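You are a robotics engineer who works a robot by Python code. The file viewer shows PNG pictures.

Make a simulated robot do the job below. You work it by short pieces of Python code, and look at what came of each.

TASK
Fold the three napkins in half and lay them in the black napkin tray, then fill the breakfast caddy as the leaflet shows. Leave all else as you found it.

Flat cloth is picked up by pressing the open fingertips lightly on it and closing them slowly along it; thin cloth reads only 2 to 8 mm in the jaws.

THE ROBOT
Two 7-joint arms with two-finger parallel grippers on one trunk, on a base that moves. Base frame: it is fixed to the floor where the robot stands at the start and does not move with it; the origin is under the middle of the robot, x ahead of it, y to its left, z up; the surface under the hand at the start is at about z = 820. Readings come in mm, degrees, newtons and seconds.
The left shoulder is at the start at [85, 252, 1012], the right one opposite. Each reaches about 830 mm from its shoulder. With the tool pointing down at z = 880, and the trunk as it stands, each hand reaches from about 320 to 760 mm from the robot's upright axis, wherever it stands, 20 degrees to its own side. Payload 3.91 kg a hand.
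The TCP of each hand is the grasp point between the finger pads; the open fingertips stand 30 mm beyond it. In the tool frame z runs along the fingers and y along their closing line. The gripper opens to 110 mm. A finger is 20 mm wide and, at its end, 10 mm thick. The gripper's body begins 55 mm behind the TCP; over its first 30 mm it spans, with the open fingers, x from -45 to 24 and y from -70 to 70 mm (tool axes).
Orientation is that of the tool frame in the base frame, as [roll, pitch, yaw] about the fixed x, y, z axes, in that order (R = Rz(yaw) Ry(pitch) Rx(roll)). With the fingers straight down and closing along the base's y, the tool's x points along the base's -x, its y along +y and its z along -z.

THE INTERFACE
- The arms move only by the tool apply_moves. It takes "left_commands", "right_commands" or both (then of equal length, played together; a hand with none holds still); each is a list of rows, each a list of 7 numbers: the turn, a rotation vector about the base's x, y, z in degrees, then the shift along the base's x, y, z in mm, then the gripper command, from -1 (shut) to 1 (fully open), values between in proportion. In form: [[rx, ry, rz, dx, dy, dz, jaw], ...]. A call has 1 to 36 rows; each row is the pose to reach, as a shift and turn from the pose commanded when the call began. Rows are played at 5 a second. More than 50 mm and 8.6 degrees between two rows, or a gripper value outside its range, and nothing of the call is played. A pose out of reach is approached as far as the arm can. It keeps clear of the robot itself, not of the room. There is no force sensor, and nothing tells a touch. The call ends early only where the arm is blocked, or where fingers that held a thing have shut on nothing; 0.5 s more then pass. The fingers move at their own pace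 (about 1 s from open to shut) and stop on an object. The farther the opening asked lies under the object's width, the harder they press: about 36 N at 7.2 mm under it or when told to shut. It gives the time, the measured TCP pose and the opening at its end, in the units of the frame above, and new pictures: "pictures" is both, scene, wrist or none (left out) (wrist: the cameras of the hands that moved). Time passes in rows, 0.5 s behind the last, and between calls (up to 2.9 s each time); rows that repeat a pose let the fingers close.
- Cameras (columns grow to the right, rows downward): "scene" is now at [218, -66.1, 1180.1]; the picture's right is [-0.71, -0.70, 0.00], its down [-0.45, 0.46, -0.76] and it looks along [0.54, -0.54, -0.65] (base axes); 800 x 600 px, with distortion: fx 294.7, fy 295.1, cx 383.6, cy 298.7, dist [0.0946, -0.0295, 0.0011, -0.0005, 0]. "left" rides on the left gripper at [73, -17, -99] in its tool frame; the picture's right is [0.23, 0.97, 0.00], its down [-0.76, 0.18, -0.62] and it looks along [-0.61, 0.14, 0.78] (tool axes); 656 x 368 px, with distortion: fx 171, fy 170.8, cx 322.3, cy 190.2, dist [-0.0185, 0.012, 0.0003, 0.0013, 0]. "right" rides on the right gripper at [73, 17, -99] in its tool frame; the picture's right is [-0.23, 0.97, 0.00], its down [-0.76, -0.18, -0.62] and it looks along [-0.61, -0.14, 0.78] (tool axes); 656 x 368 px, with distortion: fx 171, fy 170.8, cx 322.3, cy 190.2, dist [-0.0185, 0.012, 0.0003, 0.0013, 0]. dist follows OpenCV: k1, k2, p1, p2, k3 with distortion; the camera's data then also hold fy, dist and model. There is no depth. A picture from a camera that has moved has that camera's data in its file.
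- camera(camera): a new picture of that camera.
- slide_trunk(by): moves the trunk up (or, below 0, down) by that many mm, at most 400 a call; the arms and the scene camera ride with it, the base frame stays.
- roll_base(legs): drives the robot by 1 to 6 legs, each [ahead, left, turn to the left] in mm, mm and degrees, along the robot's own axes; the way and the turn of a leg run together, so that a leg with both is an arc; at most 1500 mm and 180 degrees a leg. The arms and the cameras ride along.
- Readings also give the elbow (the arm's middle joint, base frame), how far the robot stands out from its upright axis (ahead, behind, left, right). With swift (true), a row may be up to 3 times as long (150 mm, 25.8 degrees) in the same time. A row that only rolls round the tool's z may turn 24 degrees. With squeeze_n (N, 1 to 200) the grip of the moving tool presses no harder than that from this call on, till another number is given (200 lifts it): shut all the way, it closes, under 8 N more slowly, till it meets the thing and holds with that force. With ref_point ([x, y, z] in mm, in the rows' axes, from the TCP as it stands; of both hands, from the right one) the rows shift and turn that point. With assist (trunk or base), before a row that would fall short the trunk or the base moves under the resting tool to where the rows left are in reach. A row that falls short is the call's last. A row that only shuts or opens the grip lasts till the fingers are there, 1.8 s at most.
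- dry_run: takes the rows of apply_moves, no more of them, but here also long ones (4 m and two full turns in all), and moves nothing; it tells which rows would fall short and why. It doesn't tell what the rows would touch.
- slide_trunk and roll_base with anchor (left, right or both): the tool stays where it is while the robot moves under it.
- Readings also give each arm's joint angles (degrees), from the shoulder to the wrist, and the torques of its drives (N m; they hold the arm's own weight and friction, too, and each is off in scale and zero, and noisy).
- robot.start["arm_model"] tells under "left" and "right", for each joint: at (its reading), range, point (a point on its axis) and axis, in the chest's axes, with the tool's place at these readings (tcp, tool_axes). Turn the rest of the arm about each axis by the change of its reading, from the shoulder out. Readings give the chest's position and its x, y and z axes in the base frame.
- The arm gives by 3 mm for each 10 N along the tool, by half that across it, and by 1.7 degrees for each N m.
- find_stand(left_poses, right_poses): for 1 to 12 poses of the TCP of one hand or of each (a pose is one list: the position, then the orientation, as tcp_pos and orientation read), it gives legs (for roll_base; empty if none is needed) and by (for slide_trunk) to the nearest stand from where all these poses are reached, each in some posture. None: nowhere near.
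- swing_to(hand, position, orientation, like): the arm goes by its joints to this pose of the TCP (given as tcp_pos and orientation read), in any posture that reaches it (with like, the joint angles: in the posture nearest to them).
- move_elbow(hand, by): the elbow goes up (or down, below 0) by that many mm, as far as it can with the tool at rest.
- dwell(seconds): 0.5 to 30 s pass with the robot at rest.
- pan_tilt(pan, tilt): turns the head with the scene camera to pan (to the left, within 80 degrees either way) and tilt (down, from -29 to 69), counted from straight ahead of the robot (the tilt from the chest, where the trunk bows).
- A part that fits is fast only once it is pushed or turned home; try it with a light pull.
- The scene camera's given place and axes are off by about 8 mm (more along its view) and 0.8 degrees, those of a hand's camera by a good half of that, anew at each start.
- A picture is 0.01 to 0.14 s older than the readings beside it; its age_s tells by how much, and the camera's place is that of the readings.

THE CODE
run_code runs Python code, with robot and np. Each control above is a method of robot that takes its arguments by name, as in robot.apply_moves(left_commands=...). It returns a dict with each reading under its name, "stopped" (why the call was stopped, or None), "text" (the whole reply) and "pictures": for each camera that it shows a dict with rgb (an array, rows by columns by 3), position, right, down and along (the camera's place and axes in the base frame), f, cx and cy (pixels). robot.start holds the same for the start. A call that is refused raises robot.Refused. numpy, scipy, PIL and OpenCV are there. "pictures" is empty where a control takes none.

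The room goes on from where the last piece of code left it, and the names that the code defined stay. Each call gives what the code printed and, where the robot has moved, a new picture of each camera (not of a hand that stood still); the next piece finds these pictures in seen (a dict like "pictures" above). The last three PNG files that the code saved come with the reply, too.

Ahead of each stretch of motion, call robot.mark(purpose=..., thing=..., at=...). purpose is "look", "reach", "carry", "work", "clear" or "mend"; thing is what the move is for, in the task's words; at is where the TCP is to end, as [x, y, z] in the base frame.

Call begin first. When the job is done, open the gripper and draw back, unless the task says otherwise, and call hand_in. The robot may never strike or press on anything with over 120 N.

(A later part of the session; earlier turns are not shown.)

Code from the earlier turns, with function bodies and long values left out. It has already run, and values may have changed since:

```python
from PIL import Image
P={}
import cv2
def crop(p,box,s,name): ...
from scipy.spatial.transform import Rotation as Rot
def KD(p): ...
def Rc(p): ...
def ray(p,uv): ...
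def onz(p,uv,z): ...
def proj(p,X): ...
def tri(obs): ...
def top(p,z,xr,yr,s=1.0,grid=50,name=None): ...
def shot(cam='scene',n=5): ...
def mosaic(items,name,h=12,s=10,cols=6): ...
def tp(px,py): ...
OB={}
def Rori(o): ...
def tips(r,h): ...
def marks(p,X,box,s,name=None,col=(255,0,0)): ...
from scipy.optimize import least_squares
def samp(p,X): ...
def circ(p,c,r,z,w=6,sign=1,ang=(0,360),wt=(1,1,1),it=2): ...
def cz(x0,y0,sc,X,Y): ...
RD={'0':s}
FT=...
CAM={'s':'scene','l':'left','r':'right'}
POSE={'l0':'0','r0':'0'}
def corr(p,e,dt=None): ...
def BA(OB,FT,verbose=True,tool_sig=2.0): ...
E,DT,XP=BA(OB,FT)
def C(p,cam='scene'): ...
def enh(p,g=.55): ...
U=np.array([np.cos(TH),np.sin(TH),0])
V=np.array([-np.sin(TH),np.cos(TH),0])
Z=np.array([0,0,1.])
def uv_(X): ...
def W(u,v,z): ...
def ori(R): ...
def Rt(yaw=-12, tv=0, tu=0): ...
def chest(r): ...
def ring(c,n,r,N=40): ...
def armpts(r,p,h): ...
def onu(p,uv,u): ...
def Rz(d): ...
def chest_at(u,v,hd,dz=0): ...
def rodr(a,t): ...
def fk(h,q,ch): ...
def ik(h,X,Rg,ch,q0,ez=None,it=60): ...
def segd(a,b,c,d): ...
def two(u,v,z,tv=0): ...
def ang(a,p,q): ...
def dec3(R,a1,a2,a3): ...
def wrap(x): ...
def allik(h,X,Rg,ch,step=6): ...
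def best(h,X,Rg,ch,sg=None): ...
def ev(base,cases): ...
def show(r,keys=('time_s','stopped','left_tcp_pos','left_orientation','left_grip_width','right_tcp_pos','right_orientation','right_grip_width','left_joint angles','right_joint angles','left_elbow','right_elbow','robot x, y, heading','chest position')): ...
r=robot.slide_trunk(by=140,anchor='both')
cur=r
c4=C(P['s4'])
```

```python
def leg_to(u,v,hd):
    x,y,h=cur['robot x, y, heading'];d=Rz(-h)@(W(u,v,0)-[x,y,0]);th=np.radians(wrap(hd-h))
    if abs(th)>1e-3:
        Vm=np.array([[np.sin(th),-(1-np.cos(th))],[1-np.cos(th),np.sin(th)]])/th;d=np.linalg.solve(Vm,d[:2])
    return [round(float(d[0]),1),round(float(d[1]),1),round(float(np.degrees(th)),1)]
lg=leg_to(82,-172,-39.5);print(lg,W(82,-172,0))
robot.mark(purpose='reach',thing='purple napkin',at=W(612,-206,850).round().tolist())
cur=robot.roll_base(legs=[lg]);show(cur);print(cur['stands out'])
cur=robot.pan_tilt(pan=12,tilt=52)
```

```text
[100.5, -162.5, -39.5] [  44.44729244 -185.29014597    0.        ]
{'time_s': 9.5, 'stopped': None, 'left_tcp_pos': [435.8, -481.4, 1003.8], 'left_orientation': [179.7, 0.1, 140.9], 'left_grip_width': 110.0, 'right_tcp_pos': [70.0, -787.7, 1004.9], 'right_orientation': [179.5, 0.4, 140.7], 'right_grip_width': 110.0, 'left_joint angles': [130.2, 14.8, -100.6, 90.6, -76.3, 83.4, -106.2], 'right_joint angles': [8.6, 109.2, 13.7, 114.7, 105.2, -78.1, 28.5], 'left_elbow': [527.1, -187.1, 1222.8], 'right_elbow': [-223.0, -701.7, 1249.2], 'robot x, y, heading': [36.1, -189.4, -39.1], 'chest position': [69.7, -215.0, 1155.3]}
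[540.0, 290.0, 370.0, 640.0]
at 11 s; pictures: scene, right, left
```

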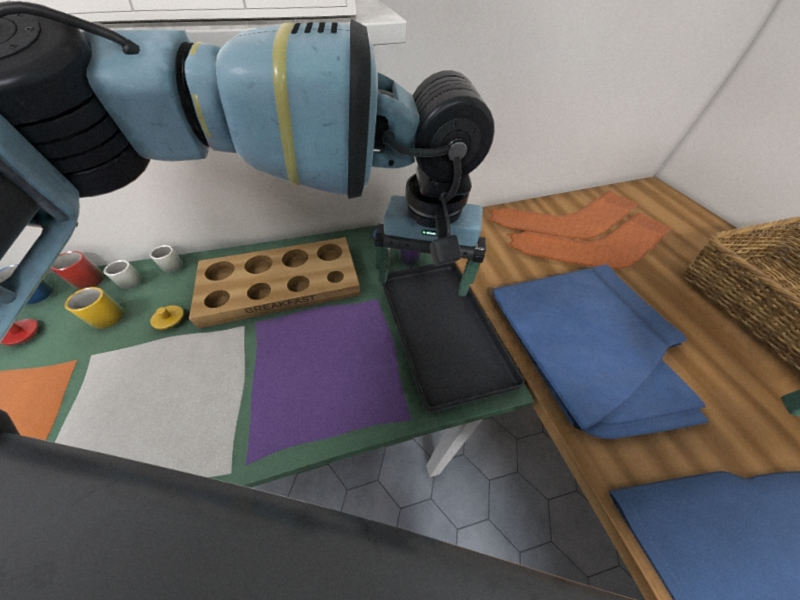

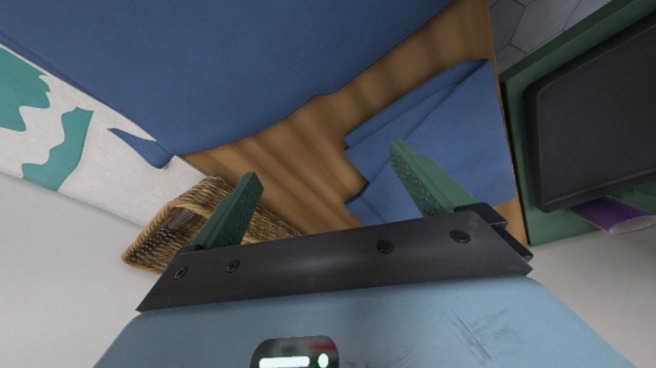

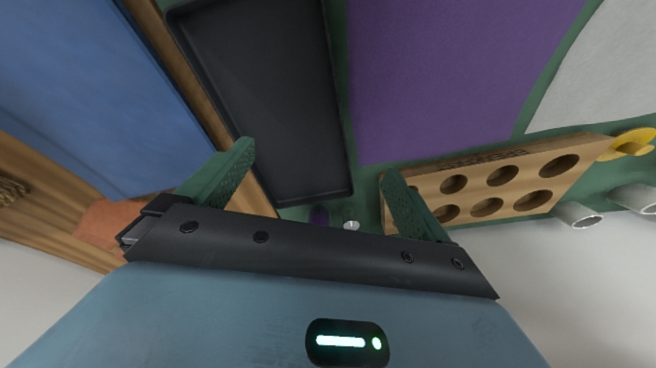

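```python
P['s5']=shot();P['l2']=shot('left');P['r2']=shot('right');RD['2']=cur;POSE['l2']='2';POSE['r2']='2'
c5=C(P['s5']);cl2=corr(P['l2'],E['left'],DT['0','left'])
it=[('s '+n,P['s5'],proj(c5,XP[n])[0]) for n in('pFL','pFR','pNL','pNR','wFL','wFR','wNR','oFR','H0','H3','H4','H7')]
it+=[('l '+n,P['l2'],proj(cl2,XP[n])[0]) for n in('pFL','pFR','wFR','H4','H6','H2')]
mosaic(it,'a.png')
```

```text
at 11 s; pictures: a.png
```

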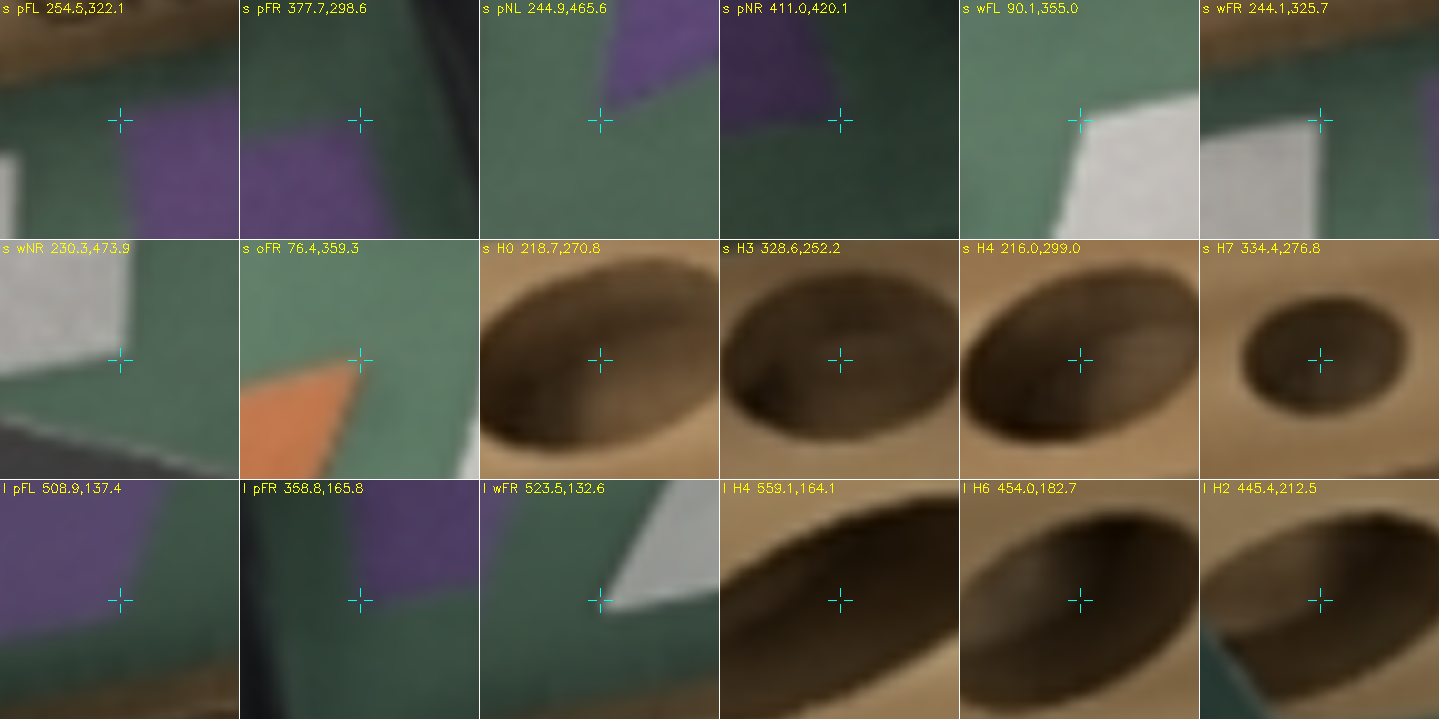

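```python
from scipy.spatial.transform import Slerp
from scipy.interpolate import PchipInterpolator
CMD={}
def sync(hs=('left','right'),w=None):
    for h in hs:
        CMD[h]=[np.array(cur[h+'_tcp_pos'],float),Rori(cur[h+'_orientation']),CMD[h][2] if h in CMD else 110.]
sync()
def path(h,wps):
    """wps: list of (pos,R,width,nrows); smooth through the points"""
    K=[tuple(CMD[h])+(0,)]
    for p,R,w,n in wps:
        K.append((K[-1][0] if p is None else np.array(p,float),K[-1][1] if R is None else R,K[-1][2] if w is None else w,n))
    t=np.cumsum([k[3] for k in K]);tt=np.arange(1,t[-1]+1)
    pos=np.array([uv_(k[0]) for k in K])
    if len(K)>2:
        pp=PchipInterpolator(t,pos)(tt)
    else: pp=np.array([np.interp(tt,t,pos[:,i]) for i in range(3)]).T
    Rs=Slerp(t,Rot.from_matrix([k[1] for k in K]))(tt).as_matrix();ws=np.interp(tt,t,[k[2] for k in K])
    return [(W(*p),R,w) for p,R,w in zip(pp,Rs,ws)]
def rows(h,pl):
    p0,R0,_=CMD[h]
    return [[*map(float,Rot.from_matrix(R@R0.T).as_rotvec(degrees=True)),*map(float,p-p0),float(np.clip(w/55-1,-1,1))] for p,R,w in pl]
def steps(h,pl):
    q=[tuple(CMD[h])]+pl
    return round(max(np.linalg.norm(a[0]-b[0]) for a,b in zip(q,q[1:])),1),round(max(np.degrees(Rot.from_matrix(a[1]@b[1].T).magnitude()) for a,b in zip(q,q[1:])),1)
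def go(left=None,right=None,dry=False,**kw):
    global cur
    pls={h:path(h,w) for h,w in(('left',left),('right',right)) if w is not None}
    a={h+'_commands':rows(h,pl) for h,pl in pls.items()}
    if dry:
        print({h:(len(pl),steps(h,pl)) for h,pl in pls.items()});r=robot.dry_run(**a);print(r['text']);return pls
    r=robot.apply_moves(**a,**kw);cur=r
    for h,pl in pls.items():
        CMD[h]=list(pl[-1])
        print(h,'uvz',uv_(r[h+'_tcp_pos']).round(1),'err',uv_(np.array(r[h+'_tcp_pos'])-CMD[h][0]).round(1),'rot err',Rot.from_matrix(Rori(r[h+'_orientation'])@CMD[h][1].T).as_rotvec(degrees=True).round(1),'w',r[h+'_grip_width'],'q',r[h+'_joint angles'],'elb',uv_(r[h+'_elbow']).round(),'tq',r[h+'_joint torques'])
    if r['stopped']: print('STOPPED',r['stopped'],r['text'])
    return r
def napkin(n,inset=22):
    N=(XP[n+'NL']+XP[n+'NR'])/2;F=(XP[n+'FL']+XP[n+'FR'])/2;d=(F-N)/np.linalg.norm(F-N)
    N=N+inset*d;F=F-inset*d;N[2]=F[2]=0
    return F,N,np.degrees(np.arctan2(d[1],d[0]))
F,N,yw=napkin('p');print(uv_(F),uv_(N),yw,uv_(CMD['left'][0]),uv_(CMD['right'][0]))
Lw=[(W(570,-290,975),Rt(-25),80,6),(F+895*Z,Rt(yw),50,11)]
Rw=[(W(350,-400,985),Rt(-22),70,10),(N+895*Z,Rt(yw),50,7)]
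pls=go(Lw,Rw,dry=True)
```

```text
[ 612.51917662 -209.72238912    0.        ] [ 404.90668747 -202.50858852    0.        ] -13.990025332646999 [ 526.15750067 -379.29419253 1003.9       ] [ 231.98673579 -754.24940465 1006.        ]
{'left': (17, (np.float64(19.8), np.float64(2.4))), 'right': (17, (np.float64(41.6), np.float64(1.7)))}
right hand would fall short: row 10, 11, 12, 13, 14, 15, 16, 17 (row 10: joint 2 at its end (1 is at the shoulder); short by 26.0 mm and 1.0 degrees; another posture of the arm reaches the last pose; with assist the robot looks for a place from which the rows are in reach)
at 11 s; pictures: scene
```

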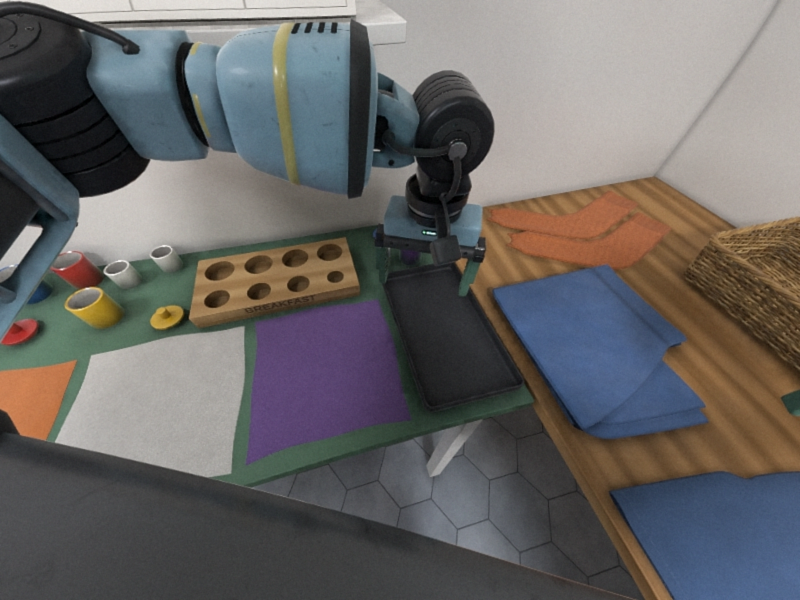

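```python
def boxd(X,lo,hi):
    X=uv_(X);return np.linalg.norm(np.maximum(0,np.maximum(np.array(lo)-X,X-np.array(hi))),axis=-1)
BOX={'shelf':((672,-384,1218),(872,115,1600)),'brL':((805,48,1146),(872,78,1220)),'brR':((805,-335,1146),(872,-303,1220)),'wall':((872,-2000,0),(1000,2000,3000))}
def spheres(h,q,ch):
    t,T_,pts,axs=fk(h,q,ch);S=[(pts[5],45),(pts[3],70)]
    a=axs[4]*np.sign(axs[4]@(pts[4]-pts[5]))
    for d,r in((50,40),(125,68),(160,66),(200,58),(250,55)): S.append((pts[5]+a*d,r))
    for f in(.3,.6): S.append((pts[1]+(pts[3]-pts[1])*f,65))
    for x in([0,0,-130,40],[-10,45,-80,36],[-10,-45,-80,36],[80,-17 if h=='left' else 17,-108,28]): S.append((t+T_@x[:3],x[3]))
    return np.array([x[0] for x in S]),np.array([x[1] for x in S])
def clr(h,q,ch):
    c,r=spheres(h,q,ch);return {k:int((boxd(c,*b)-r).min()) for k,b in BOX.items()}
def mutual(ql,qr,ch):
    a,ra=spheres('left',ql,ch);b,rb=spheres('right',qr,ch)
    return int((np.linalg.norm(a[:,None]-b[None],axis=2)-ra[:,None]-rb[None]).min())
ch=chest(cur)
S=[x for x in allik('right',N+935*Z,Rt(yw),ch) if x[0][5]<0]
for x in S: print(x[0].round().tolist(),round(x[1]),uv_(x[2]).round())
qg=min(S,key=lambda x:abs(x[2][2]-1150))[0];q0=np.array(cur['right_joint angles'])
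for f in np.linspace(0,1,9):
    t,T_,pts,_=fk('right',q0+(qg-q0)*f,ch);print(uv_(t).round(),uv_(T_[:,2]).round(2),uv_(pts[3]).round())
go(left=Lw,dry=True);
```

```text
[140.0, -14.0, -111.0, 102.0, 110.0, -61.0, 81.0] 9 [ 324. -465. 1266.]
[135.0, -12.0, -108.0, 102.0, 106.0, -65.0, 82.0] 11 [ 329. -476. 1245.]
[131.0, -11.0, -105.0, 102.0, 102.0, -70.0, 84.0] 12 [ 334. -486. 1224.]
[127.0, -10.0, -102.0, 102.0, 98.0, -75.0, 85.0] 13 [ 337. -494. 1201.]
[122.0, -9.0, -98.0, 102.0, 94.0, -80.0, 85.0] 14 [ 339. -499. 1178.]
[118.0, -9.0, -95.0, 102.0, 91.0, -84.0, 85.0] 14 [ 339. -503. 1154.]
[113.0, -9.0, -92.0, 102.0, 87.0, -89.0, 85.0] 14 [ 339. -504. 1131.]
[109.0, -9.0, -88.0, 102.0, 84.0, -94.0, 85.0] 14 [ 337. -503. 1107.]
[104.0, -9.0, -85.0, 102.0, 80.0, -99.0, 84.0] 14 [ 334. -500. 1083.]
[100.0, -9.0, -82.0, 102.0, 76.0, -104.0, 83.0] 11 [ 330. -495. 1060.]
[95.0, -10.0, -79.0, 102.0, 72.0, -108.0, 82.0] 7 [ 324. -487. 1038.]
[91.0, -11.0, -75.0, 102.0, 68.0, -113.0, 80.0] 2 [ 318. -478. 1017.]
[157.0, -22.0, -122.0, 102.0, 132.0, -44.0, 68.0] 1 [ 292. -403. 1331.]
[153.0, -20.0, -119.0, 102.0, 126.0, -48.0, 72.0] 3 [ 302. -421. 1317.]
[148.0, -17.0, -117.0, 102.0, 120.0, -52.0, 76.0] 6 [ 310. -437. 1302.]
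[144.0, -16.0, -114.0, 102.0, 115.0, -56.0, 79.0] 7 [ 318. -452. 1285.]
[ 232. -754. 1005.] [ 0.01  0.   -1.  ] [ -72. -732. 1249.]
[ 217. -754.  960.] [ 0.12  0.17 -0.98] [-109. -736. 1171.]
[ 246. -716.  912.] [ 0.21  0.36 -0.91] [ -99. -735. 1087.]
[ 308. -644.  885.] [ 0.24  0.53 -0.82] [ -45. -729. 1017.]
[ 376. -546.  890.] [ 0.17  0.64 -0.74] [  42. -714.  979.]
[ 423. -435.  917.] [ 0.05  0.67 -0.74] [ 142. -686.  981.]
[ 437. -329.  944.] [-0.07  0.57 -0.82] [ 235. -642. 1019.]
[ 424. -246.  951.] [-0.1   0.33 -0.94] [ 304. -580. 1083.]
[ 405. -202.  935.] [ 0.  0. -1.] [ 339. -503. 1154.]
{'left': (17, (np.float64(19.8), np.float64(2.4)))}
every row is in reach
at 11 s; pictures: scene
```

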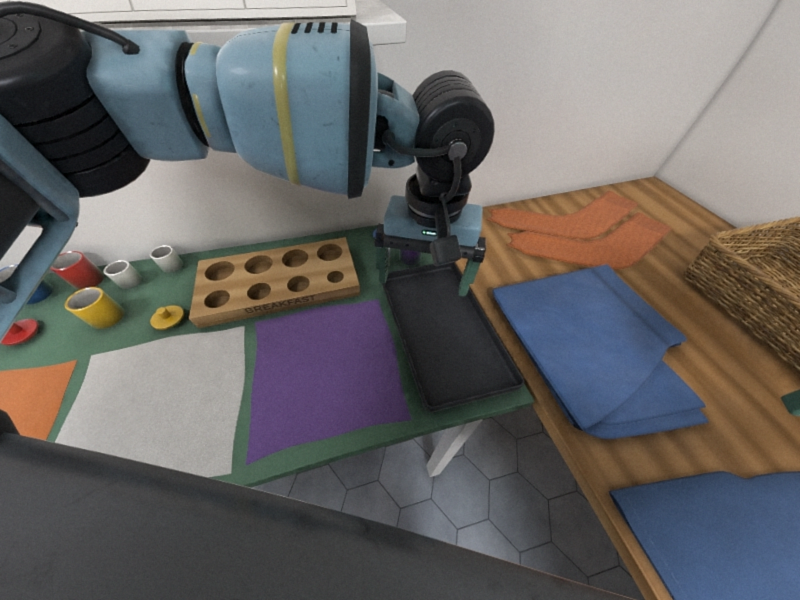

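```python
robot.mark(purpose='reach',thing='purple napkin',at=(F+895*Z).round().tolist())
Lw=[(W(570,-290,965),Rt(-25),80,4),(F+895*Z,Rt(yw),50,5)]
go(left=Lw);ch=chest(cur);print(clr('left',cur['left_joint angles'],ch))
def lowest(h,q,ch,w=110):
    t,T_,pts,_=fk(h,q,ch);return min((t+T_@[x,y,z])[2] for x,y,z in[(a,b*(w/2+10),30) for a in(10,-10) for b in(1,-1)]+[(a,b,-55) for a in(-45,24) for b in(70,-70)]+[(90,17,-85)])
for tgt in(W(400,-215,1010),W(395,-300,1010)):
    S=[x for x in allik('right',tgt,Rt(yw),ch) if x[0][5]<0]
    qg=min(S,key=lambda x:abs(x[2][2]-1230))[0];print(qg.round())
    for f in np.linspace(0,1,9):
        q=q0+(qg-q0)*f;t,T_,pts,_=fk('right',q,ch);print(uv_(t).round(),round(lowest('right',q,ch)),uv_(pts[3]).round(),mutual(cur['left_joint angles'],q,ch))
```

```text
left uvz [ 612.8 -209.4  894.6] err [ 0.3  0.4 -0.4] rot err [-0.   0.3  0.1] w 50.1 q [122.3, 42.6, -110.0, 104.1, -88.6, 73.8, -94.4] elb [ 571.   85. 1169.] tq [14.87, -1.48, 8.4, 0.52, 0.02, -0.08, 0.14]
{'shelf': 38, 'brL': 147, 'brR': 177, 'wall': 195}
[129.  -6. -92. 104. 103. -84.  84.]
[ 231. -754. 1009.] 978 [ -73. -732. 1252.] 507
[ 222. -752.  976.] 932 [-110. -735. 1176.] 528
[ 257. -714.  944.] 887 [ -98. -736. 1095.] 500
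[ 322. -646.  934.] 870 [ -40. -734. 1032.] 428
[ 389. -552.  955.] 888 [  50. -725. 1004.] 325
[ 431. -444.  994.] 927 [ 151. -701. 1018.] 212
[ 439. -339. 1025.] 962 [ 240. -659. 1071.] 120
[ 421. -256. 1031.] 980 [ 302. -595. 1147.] 85
[ 400. -215. 1010.] 980 [ 327. -514. 1226.] 91
[130.   8. -93. 113. 102. -83.  78.]
[ 231. -754. 1009.] 978 [ -73. -732. 1252.] 507
[ 220. -749.  980.] 938 [-109. -734. 1187.] 525
[ 247. -714.  952.] 898 [-103. -737. 1115.] 499
[ 301. -654.  942.] 881 [ -57. -739. 1057.] 436
[ 359. -573.  956.] 892 [  19. -737. 1028.] 347
[ 399. -482.  986.] 921 [ 108. -726. 1035.] 249
[ 413. -395. 1011.] 951 [ 193. -699. 1079.] 165
[ 406. -329. 1020.] 970 [ 258. -654. 1149.] 112
[ 395. -300. 1010.] 980 [ 293. -590. 1229.] 92
at 13 s; pictures: scene, left
```

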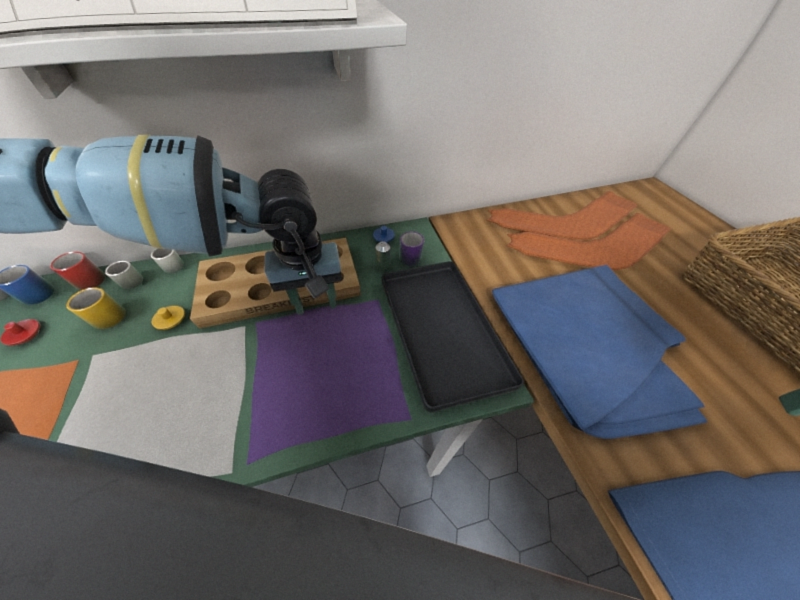

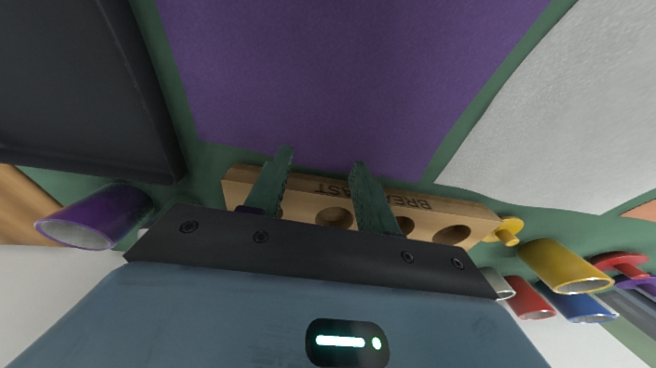

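```python
P['s6']=shot();P['l3']=shot('left');RD['3']=cur;POSE['l3']='3'
robot.mark(purpose='reach',thing='purple napkin',at=(N+895*Z).round().tolist())
tgt=W(395,-295,1015)
S=[x for x in allik('right',tgt,Rt(yw),ch) if x[0][5]<0];qg=min(S,key=lambda x:abs(x[2][2]-1240))[0]
try:
    cur=robot.swing_to(hand='right',position=tgt.round(1).tolist(),orientation=ori(Rt(yw)),like=qg.round(1).tolist());show(cur)
    CMD['right']=[tgt,Rt(yw),110.]
    go(right=[(N+895*Z,Rt(yw),50,6)],dry=True)
except robot.Refused as e: print(e)
```

```text
{'time_s': 18.2, 'stopped': None, 'left_tcp_pos': [555.8, -332.3, 894.8], 'left_orientation': [-180.0, -0.2, 166.1], 'left_grip_width': 50.1, 'right_tcp_pos': [325.3, -370.1, 1015.4], 'right_orientation': [179.8, -0.1, 165.8], 'right_grip_width': 110.0, 'left_joint angles': [124.0, 42.3, -111.8, 104.2, -87.7, 72.8, -94.4], 'right_joint angles': [128.5, 7.6, -90.9, 112.2, 102.1, -85.8, 79.1], 'left_elbow': [575.9, -38.0, 1174.1], 'right_elbow': [168.0, -636.9, 1221.2], 'robot x, y, heading': [36.1, -189.2, -39.1], 'chest position': [70.2, -212.8, 1156.3]}
{'right': (6, (np.float64(25.3), np.float64(0.0)))}
every row is in reach
at 18 s; pictures: scene, right
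```

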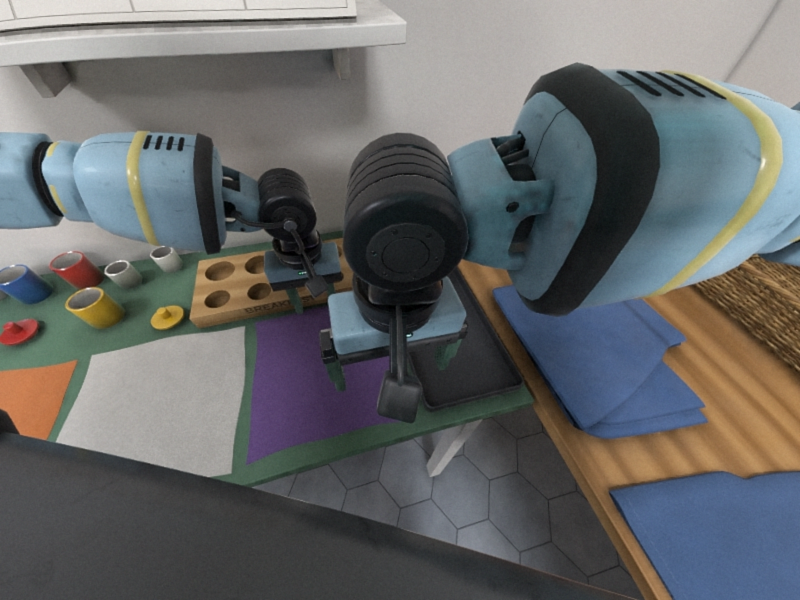

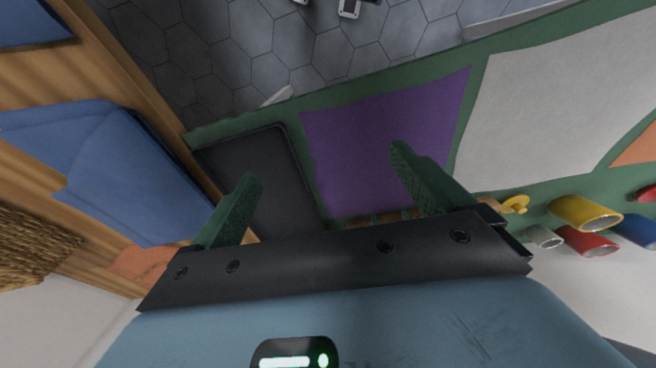

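```python
P['r4']=shot('right');RD['4']=cur;POSE['r4']='4'
go(right=[(N+895*Z,Rt(yw),50,6)])
P['r5']=shot('right');P['l5']=shot('left');P['s7']=shot();RD['5']=cur;POSE['r5']='5';POSE['l5']='5'
def CC(k):
    h=CAM[k[0]]
    if h=='scene':return corr(P[k],E[h])
    return corr(P[k],E[h],DT.get((POSE[k],h),DT['0',h]))
def vis(p,X,m=8):
    u,v=proj(p,X)[0];Hh,Ww=p['rgb'].shape[:2];return m<u<Ww-m and m<v<Hh-m
it=[(k+n,P[k],proj(CC(k),XP[n])[0]) for k in('l5','r4','r5') for n in XP if n[0]!='H' and vis(CC(k),XP[n])]
mosaic(it,'a.png')
```

```text
right uvz [ 404.5 -202.1  894.8] err [-0.4  0.4 -0.2] rot err [ 0.1  0.1 -0. ] w 50.1 q [118.3, -10.0, -102.3, 100.8, 90.1, -76.9, 85.4] elb [ 341. -497. 1154.] tq [12.91, 2.01, 6.67, -0.56, 0.03, 0.23, -0.12]
at 20 s; pictures: scene, right, a.png
```

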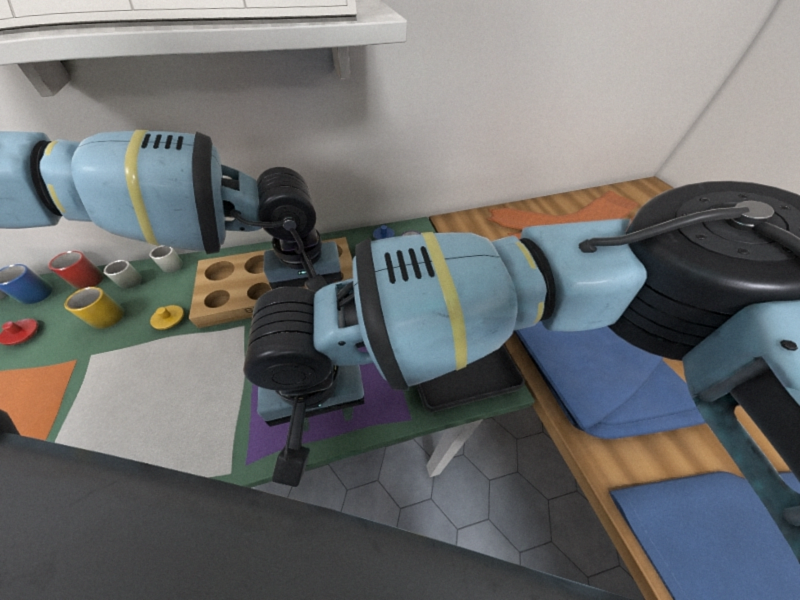

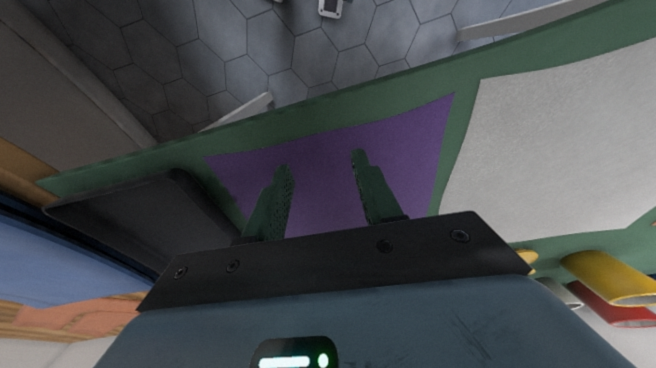

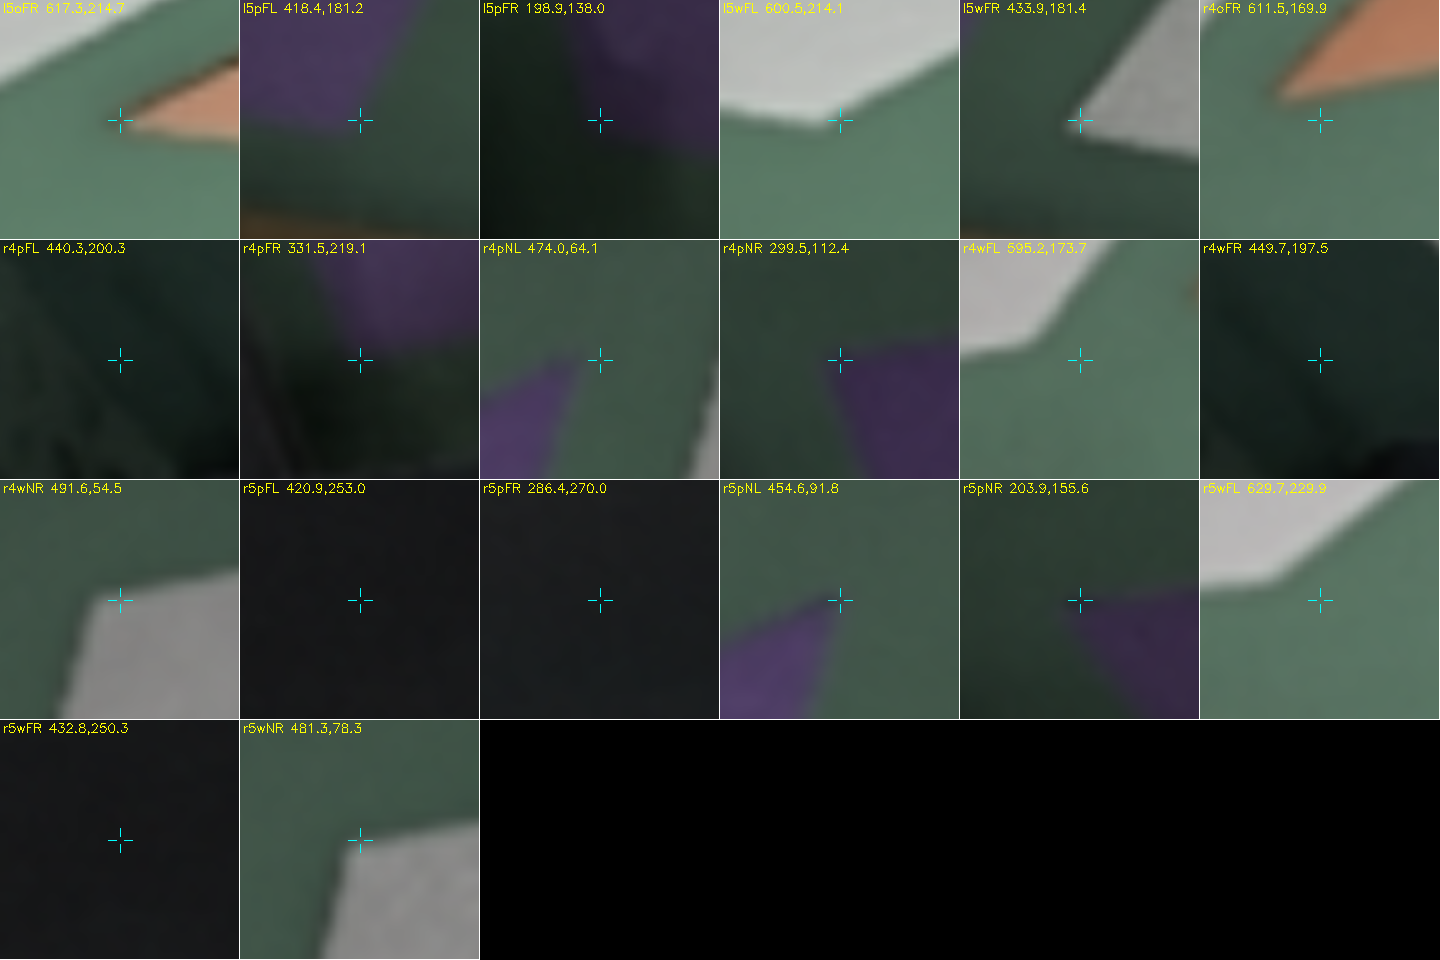

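```python
def addob(k,d):
    c=CC(k)
    for n,a in d.items(): OB[k,n]=proj(c,XP[n])[0]+a
addob('l5',{'oFR':(-.5,.5),'pFL':(-1.1,1.3),'pFR':(-1,1.3),'wFL':(-1.6,.7),'wFR':(-1.3,1.1)})
addob('r4',{'oFR':(-4.8,-1.9),'pFR':(-1.2,-.4),'pNL':(-1.4,-.9),'pNR':(-1.7,.2),'wFL':(-4.9,-1.7),'wNR':(-2.6,-.3)})
addob('r5',{'pNL':(0,-1),'pNR':(-2.4,.3),'wFL':(-4.6,-1.9),'wNR':(-1.2,.4)})
addob('l2',{'pFL':(0,1.3),'pFR':(0,.4),'wFR':(.2,1.3)})
addob('s5',{'pFL':(-.1,-.7),'pFR':(-.2,-.2),'pNL':(.3,-.4),'pNR':(.2,0),'wFL':(.2,-.3),'wFR':(0,-.2),'wNR':(.5,-1),'oFR':(.2,-.6)})
addob('s4',{'oFL':(-.5,-.5),'oFR':(.2,.1),'oNL':(-.4,.4),'oNR':(0,.3),'pFL':(-.3,-.3),'pFR':(-.3,0),'pNL':(0,0),'pNR':(0,.2),'wFL':(0,0),'wFR':(0,.2),'wNL':(0,.1),'wNR':(.1,.1)})
HR=[27.8]*4+[22]*3+[17]
for k,L in {'s4':range(8),'s5':range(8),'l2':(0,1,2,4,5,6)}.items():
    for i in L:
        c,rr,e=circ(CC(k),XP['H%d'%i],HR[i],856,w=5);print(k,i,(c-XP['H%d'%i]).round(1),round(rr,1),round(e,2))
        if e<.6: OB[k,'H%d'%i]=proj(CC(k),c)[0]
def corr(p,e,dt=None,tcp=None):
    q=dict(p);M=Rc(p)
    M2=rv(e[3:6])@M;pos=np.array(p['position'])+e[:3]@M
    if dt is not None:
        if len(dt)==6 and tcp is not None:
            Rd=rv(dt[3:]);pos=tcp+Rd@(pos-tcp);M2=M2@Rd.T
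        pos=pos+dt[:3]
    q['position']=pos;q['right'],q['down'],q['along']=M2
    return q
def rv(x):
    x=np.radians(x);n=np.linalg.norm(x);return np.eye(3) if n<1e-12 else rodr(x/n,n)
def BA(OB,FT,verbose=True):
    names=sorted({n for k,n in OB}); poses=sorted({(POSE[k],CAM[k[0]]) for k,n in OB if k[0]!='s'}|{(f[1],f[2]) for f in FT})
    x0=list(E['scene'])+list(E['left'])+list(E['right'])+[820,856,0,0,0,0]+[0]*6*len(poses)
    for n in names: x0+=list(XP[n][:2])
    ks=sorted({k for k,n in OB}|{q[0] for q in FT});by={k:[n for kk,n in OB if kk==k] for k in ks}
    b=24+6*len(poses)
    def un(x):
        return {'scene':x[:6],'left':x[6:12],'right':x[12:18]},{q:x[24+6*i:30+6*i] for i,q in enumerate(poses)},{n:np.r_[x[b+2*i:b+2*i+2],x[19] if n[0]=='H' else x[18]] for i,n in enumerate(names)}
    def f(x,rep=False):
        E_,D,X=un(x);res=[]
        Cm={k:corr(P[k],E_['scene']) if k[0]=='s' else corr(P[k],E_[CAM[k[0]]],D[POSE[k],CAM[k[0]]],np.array(RD[POSE[k]][CAM[k[0]]+'_tcp_pos'])) for k in ks}
        for k in ks:
            if not by[k]:continue
            e=proj(Cm[k],[X[n] for n in by[k]])-[OB[k,n] for n in by[k]];res+=list(e.ravel()/.4)
            if rep:
                for n,ee in zip(by[k],e):
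                    if np.abs(ee).max()>.8: print(k,n,ee.round(1))
        for k,ps,h,sx,sy,uv in FT:
            r=RD[ps];Xt=np.array(r[h+'_tcp_pos'])+D[ps,h][:3]+rv(D[ps,h][3:])@Rori(r[h+'_orientation'])@[sx*(10+x[20]),sy*(r[h+'_grip_width']/2+x[21]),30+x[22]]
            e=proj(Cm[k],Xt)[0]-uv;res+=list(e/.5)
            if rep and np.abs(e).max()>.8: print(k,h,sx,sy,e.round(1))
        res+=list(x[:6]/[6,6,9,.6,.6,.6])+list(x[6:12]/[3,3,4,.4,.4,.4])+list(x[12:18]/[3,3,4,.4,.4,.4])+list(x[20:24]/[.5,.7,.7,1])+list((x[24:b].reshape(-1,6)/[2.5,2.5,2.5,.35,.35,.35]).ravel())
        return np.array(res)
    o=least_squares(f,x0,loss='soft_l1',f_scale=2,max_nfev=25)
    sd=np.sqrt(np.diag(np.linalg.inv(o.jac.T@o.jac)));E_,D,X=un(o.x)
    if verbose:
        f(o.x,True);print('cost',o.cost,len(o.fun));print({k:v.round(2).tolist() for k,v in E_.items()})
        for k,v in D.items():print(k,uv_(v[:3]).round(1),uv_(v[3:]).round(2))
        print('z',o.x[18:24].round(1).tolist(),sd[18:20].round(1));print({k:uv_(v).round(1).tolist() for k,v in X.items()})
    return E_,D,X
E,DT,XP=BA(OB,FT)
def CC(k):
    h=CAM[k[0]]
    if h=='scene':return corr(P[k],E[h])
    return corr(P[k],E[h],DT.get((POSE[k],h),np.zeros(6)),np.array(RD[POSE[k]][h+'_tcp_pos']))
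```

```text
s4 0 [ 0.2 -0.2  0.1] 27.9 0.28
s4 1 [ 0.5 -0.4  0.1] 27.9 0.33
s4 2 [ 0.4 -0.6  0.1] 28.0 0.37
s4 3 [ 0.5 -0.6  0.1] 28.2 0.43
s4 4 [0.2 0.  0.1] 21.9 0.25
s4 5 [-0.1 -0.2  0.1] 22.1 0.26
s4 6 [ 0.2 -0.2  0.1] 22.2 0.44
s4 7 [ 0.2 -0.1  0.1] 16.8 0.27
s5 0 [ 0.8 -1.6  0.1] 27.8 0.28
s5 1 [ 0.5 -1.6  0.1] 27.9 0.31
s5 2 [ 0.8 -1.6  0.1] 27.9 0.26
s5 3 [ 0.8 -1.6  0.1] 27.9 0.26
s5 4 [ 1.  -1.5  0.1] 22.1 0.24
s5 5 [ 0.5 -1.5  0.1] 22.1 0.27
s5 6 [ 0.7 -1.7  0.1] 22.1 0.24
s5 7 [ 0.6 -1.3  0.1] 17.1 0.25
l2 0 [ 3.9 -1.6  0.1] 28.3 0.37
l2 1 [ 3.2 -2.1  0.1] 27.9 0.47
l2 2 [ 3.1 -2.5  0.1] 28.2 0.38
l2 4 [ 3.5 -1.1  0.1] 22.1 0.19
l2 5 [ 3.3 -1.7  0.1] 22.3 0.29
l2 6 [ 2.9 -2.1  0.1] 22.1 0.18
cost 36.20499767812889 354
{'scene': [0.75, -4.09, -4.22, -0.63, 0.15, 0.25], 'left': [0.19, 0.01, 3.75, 0.02, -0.04, 0.25], 'right': [1.0, -1.52, 6.52, -0.29, -0.04, 0.05]}
('0', 'left') [ 1.1 -0.7 -1.7] [0.08 0.   0.12]
('0', 'right') [-0.1  1.  -1.2] [-0.24  0.37 -0.11]
('2', 'left') [ 0.6 -0.4 -1.7] [-0.18  0.01  0.14]
('4', 'right') [-1.   1.8 -2.1] [ 0.26 -0.16 -0.14]
('5', 'left') [ 0.2  0.3 -2.3] [ 0.02 -0.   -0.04]
('5', 'right') [-0.3  1.5 -2.3] [ 0.18 -0.02 -0.05]
z [820.1, 854.6, -0.5, 0.8, 0.6, -0.0] [0.9 0.9]
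{'H0': [764.1, -27.9, 854.6], 'H1': [764.5, -103.8, 854.6], 'H2': [765.0, -179.9, 854.6], 'H3': [765.1, -255.8, 854.6], 'H4': [686.0, -28.3, 854.6], 'H5': [686.5, -104.3, 854.6], 'H6': [686.8, -180.2, 854.6], 'H7': [687.3, -256.3, 854.6], 'oFL': [642.6, 451.0, 820.1], 'oFR': [636.9, 201.9, 820.1], 'oNL': [389.4, 458.9, 820.1], 'oNR': [383.1, 209.2, 820.1], 'pFL': [638.5, -85.8, 820.1], 'pFR': [633.3, -335.1, 820.1], 'pNL': [386.2, -77.5, 820.1], 'pNR': [381.1, -326.4, 820.1], 'wFL': [640.5, 182.9, 820.1], 'wFR': [634.9, -67.0, 820.1], 'wNL': [387.2, 190.8, 820.1], 'wNR': [381.9, -59.2, 820.1]}
at 20 s; pictures: none, as the robot has not moved
```

```python
F,N,yw=napkin('p');oL=W(.2,.3,0);oR=W(-.3,1.5,0)
def jac(h,r):
    t,T_,pts,axs=fk(h,r[h+'_joint angles'],chest(r));return np.cross(axs,t-pts)/1000
def force(h,r0,r1):
    J=jac(h,r1);d=np.array(r1[h+'_joint torques'])-np.array(r0[h+'_joint torques'])
    return uv_(-np.linalg.lstsq(J,d,rcond=None)[0]).round(1)
r0=cur
robot.mark(purpose='reach',thing='purple napkin',at=(F+851*Z).round().tolist())
go([(F-oL+858*Z,Rt(yw),50,2),(F-oL+850.5*Z,None,50,3)],[(N-oR+858*Z,Rt(yw),50,2),(N-oR+850.5*Z,None,50,3)])
print(force('left',r0,cur),force('right',r0,cur))
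```

```text
left uvz [ 614.2 -210.3  854.1] err [ 0.5 -0.3  3.6] rot err [0.  0.1 0. ] w 50.1 q [119.8, 41.1, -113.0, 102.0, -91.3, 69.4, -94.2] elb [ 574.   75. 1152.] tq [13.01, -0.81, 6.6, -0.03, 0.02, -0.33, 0.07]
right uvz [ 405.6 -204.   853.8] err [-0.3  0.2  3.3] rot err [-0.1 -0.1 -0.2] w 50.1 q [115.2, -10.9, -107.1, 98.9, 86.5, -73.5, 85.3] elb [ 342. -492. 1133.] tq [10.89, 0.62, 4.85, -0.28, 0.04, 0.37, -0.12]
[-0.  -0.5  4.4] [ 0.5 -2.4  7.1]
at 21 s; pictures: scene, right, left
```

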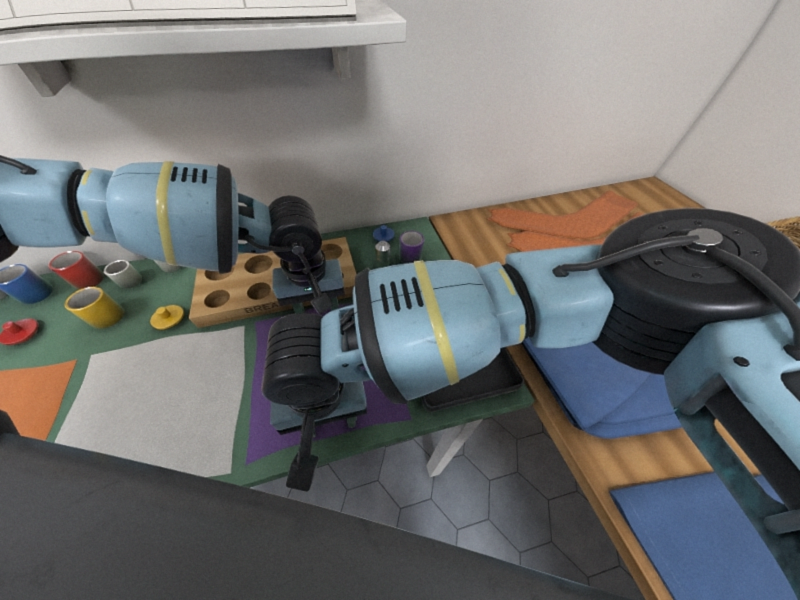

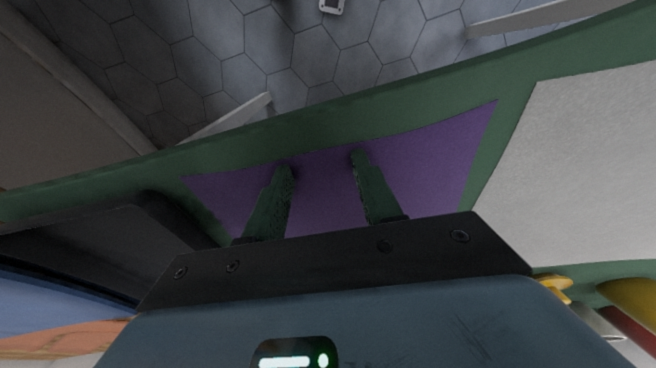

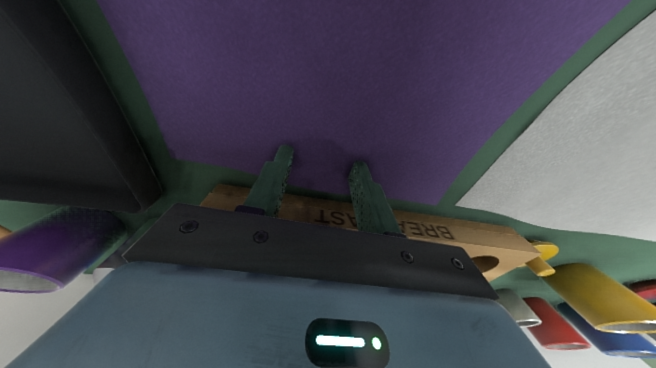

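```python
robot.mark(purpose='work',thing='purple napkin',at=(F+851*Z).round().tolist())
cl=[(None,None,15,7),(None,None,0,2),(None,None,0,1)]
go(cl,cl)
```

```text
left uvz [ 614.6 -211.1  854.4] err [ 0.9 -1.1  3.9] rot err [0.1 0.3 0.2] w 6.7 q [119.8, 41.0, -112.8, 101.9, -91.0, 69.7, -94.1] elb [ 574.   75. 1152.] tq [14.68, -1.27, 8.61, -0.54, 0.08, -0.03, 0.08]
right uvz [ 406.4 -204.   854.1] err [0.5 0.2 3.6] rot err [-0.2 -0.3 -0.2] w 7.6 q [115.3, -10.9, -107.0, 99.0, 86.3, -73.5, 85.5] elb [ 342. -492. 1133.] tq [11.53, 1.09, 5.77, 0.08, 0.24, 0.14, -0.12]
STOPPED stopped in row 8 (left hand): the held thing left the tool; the commanded pose is now the measured one time_s: 24.9
left_tcp_pos: [557.3, -334.3, 854.4]
left_orientation: [-180.0, -0.3, 166.3]
left_grip_width: 6.7
left_joint angles: [119.8, 41.0, -112.8, 101.9, -91.0, 69.7, -94.1]
left_joint torques: [14.68, -1.27, 8.61, -0.54, 0.08, -0.03, 0.08]
left_elbow: [576.8, -46.0, 1152.0]
right_tcp_pos: [355.1, -284.0, 854.1]
right_orientation: [-179.9, 0.3, 165.9]
right_grip_width: 7.6
right_joint angles: [115.3, -10.9, -107.0, 99.0, 86.3, -73.5, 85.5]
right_joint torques: [11.53, 1.09, 5.77, 0.08, 0.24, 0.14, -0.12]
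right_elbow: [232.0, -551.9, 1133.1]
left joints allow a turn about the tool's z of: [70.0, -260.0]
right joints allow a turn about the tool's z of: [100.0, -250.0]
trunk travel left (down, up): [-409.0, 106.0]
robot x, y, heading: [36.1, -189.1, -39.1]
stands out: [550.0, 290.0, 520.0, 320.0]
chest position: [70.3, -213.4, 1154.5]
chest axes: [[0.6974, -0.5677, -0.4374], [0.6313, 0.7756, 0.0], [0.3392, -0.2761, 0.8993]]
head pan, tilt: [12.0, 52.1]
stopped in row 8 (left hand): the held thing left the tool; the commanded pose is now the measured one
at 25 s; pictures: scene, right, left
```

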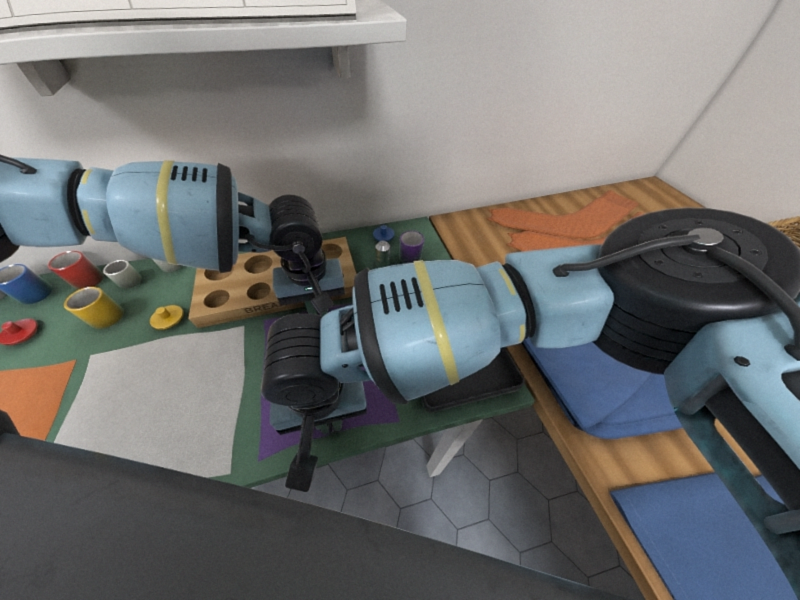

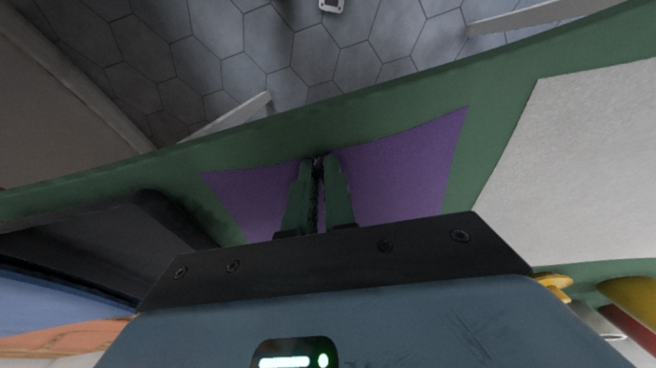

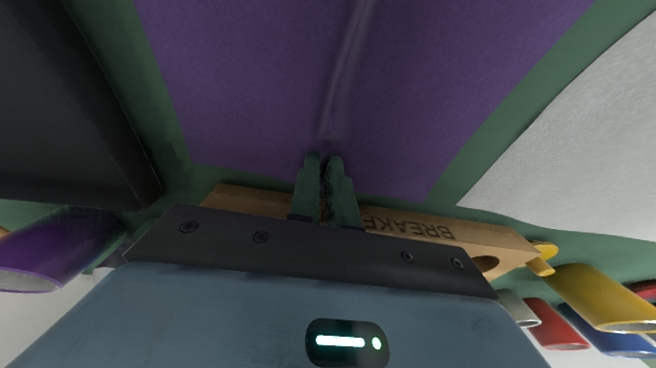

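```python
sync()
def wc(h,d=None,n=3):
    p=shot(h,n);return corr(p,E[h],DT['5',h] if d is None else d,np.array(cur[h+'_tcp_pos']))
def topuv(p,z,ur,vr,s=2.0,grid=25,name=None):
    us=np.arange(ur[1],ur[0],-1/s);vs=np.arange(vr[1],vr[0],-1/s)
    Vv,Uu=np.meshgrid(vs,us)
    uv=proj(p,Uu.ravel()[:,None]*U+Vv.ravel()[:,None]*V+z*Z).astype(np.float32)
    im=cv2.remap(p['rgb'],uv[:,0].reshape(Uu.shape),uv[:,1].reshape(Uu.shape),cv2.INTER_CUBIC)
    if grid:
        ov=im.copy()
        for x in range(int(np.ceil(ur[0]/grid)*grid),ur[1],grid):
            r=int((ur[1]-x)*s);cv2.line(ov,(0,r),(im.shape[1],r),(0,255,255),1);cv2.putText(im,str(x),(2,r-2),0,0.4,(255,255,0),1)
        for y in range(int(np.ceil(vr[0]/grid)*grid),vr[1],grid):
            c=int((vr[1]-y)*s);cv2.line(ov,(c,0),(c,im.shape[0]),(0,255,255),1);cv2.putText(im,str(y),(c+2,12),0,0.4,(255,255,0),1)
        im=cv2.addWeighted(im,0.8,ov,0.2,0)
    if name: Image.fromarray(im).save(name)
    return im
l=wc('left');r_=wc('right')
Image.fromarray(np.hstack([topuv(enh(p,.7),820,(350,675),(-360,-50),2.2) for p in(l,r_)])).save('a.png')
Image.fromarray(np.vstack([cv2.resize(enh(p)['rgb'][110:240,240:400],None,fx=5,fy=5,interpolation=cv2.INTER_CUBIC) for p in(l,r_)])).save('b.png')
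```

```text
at 25 s; pictures: a.png, b.png
```

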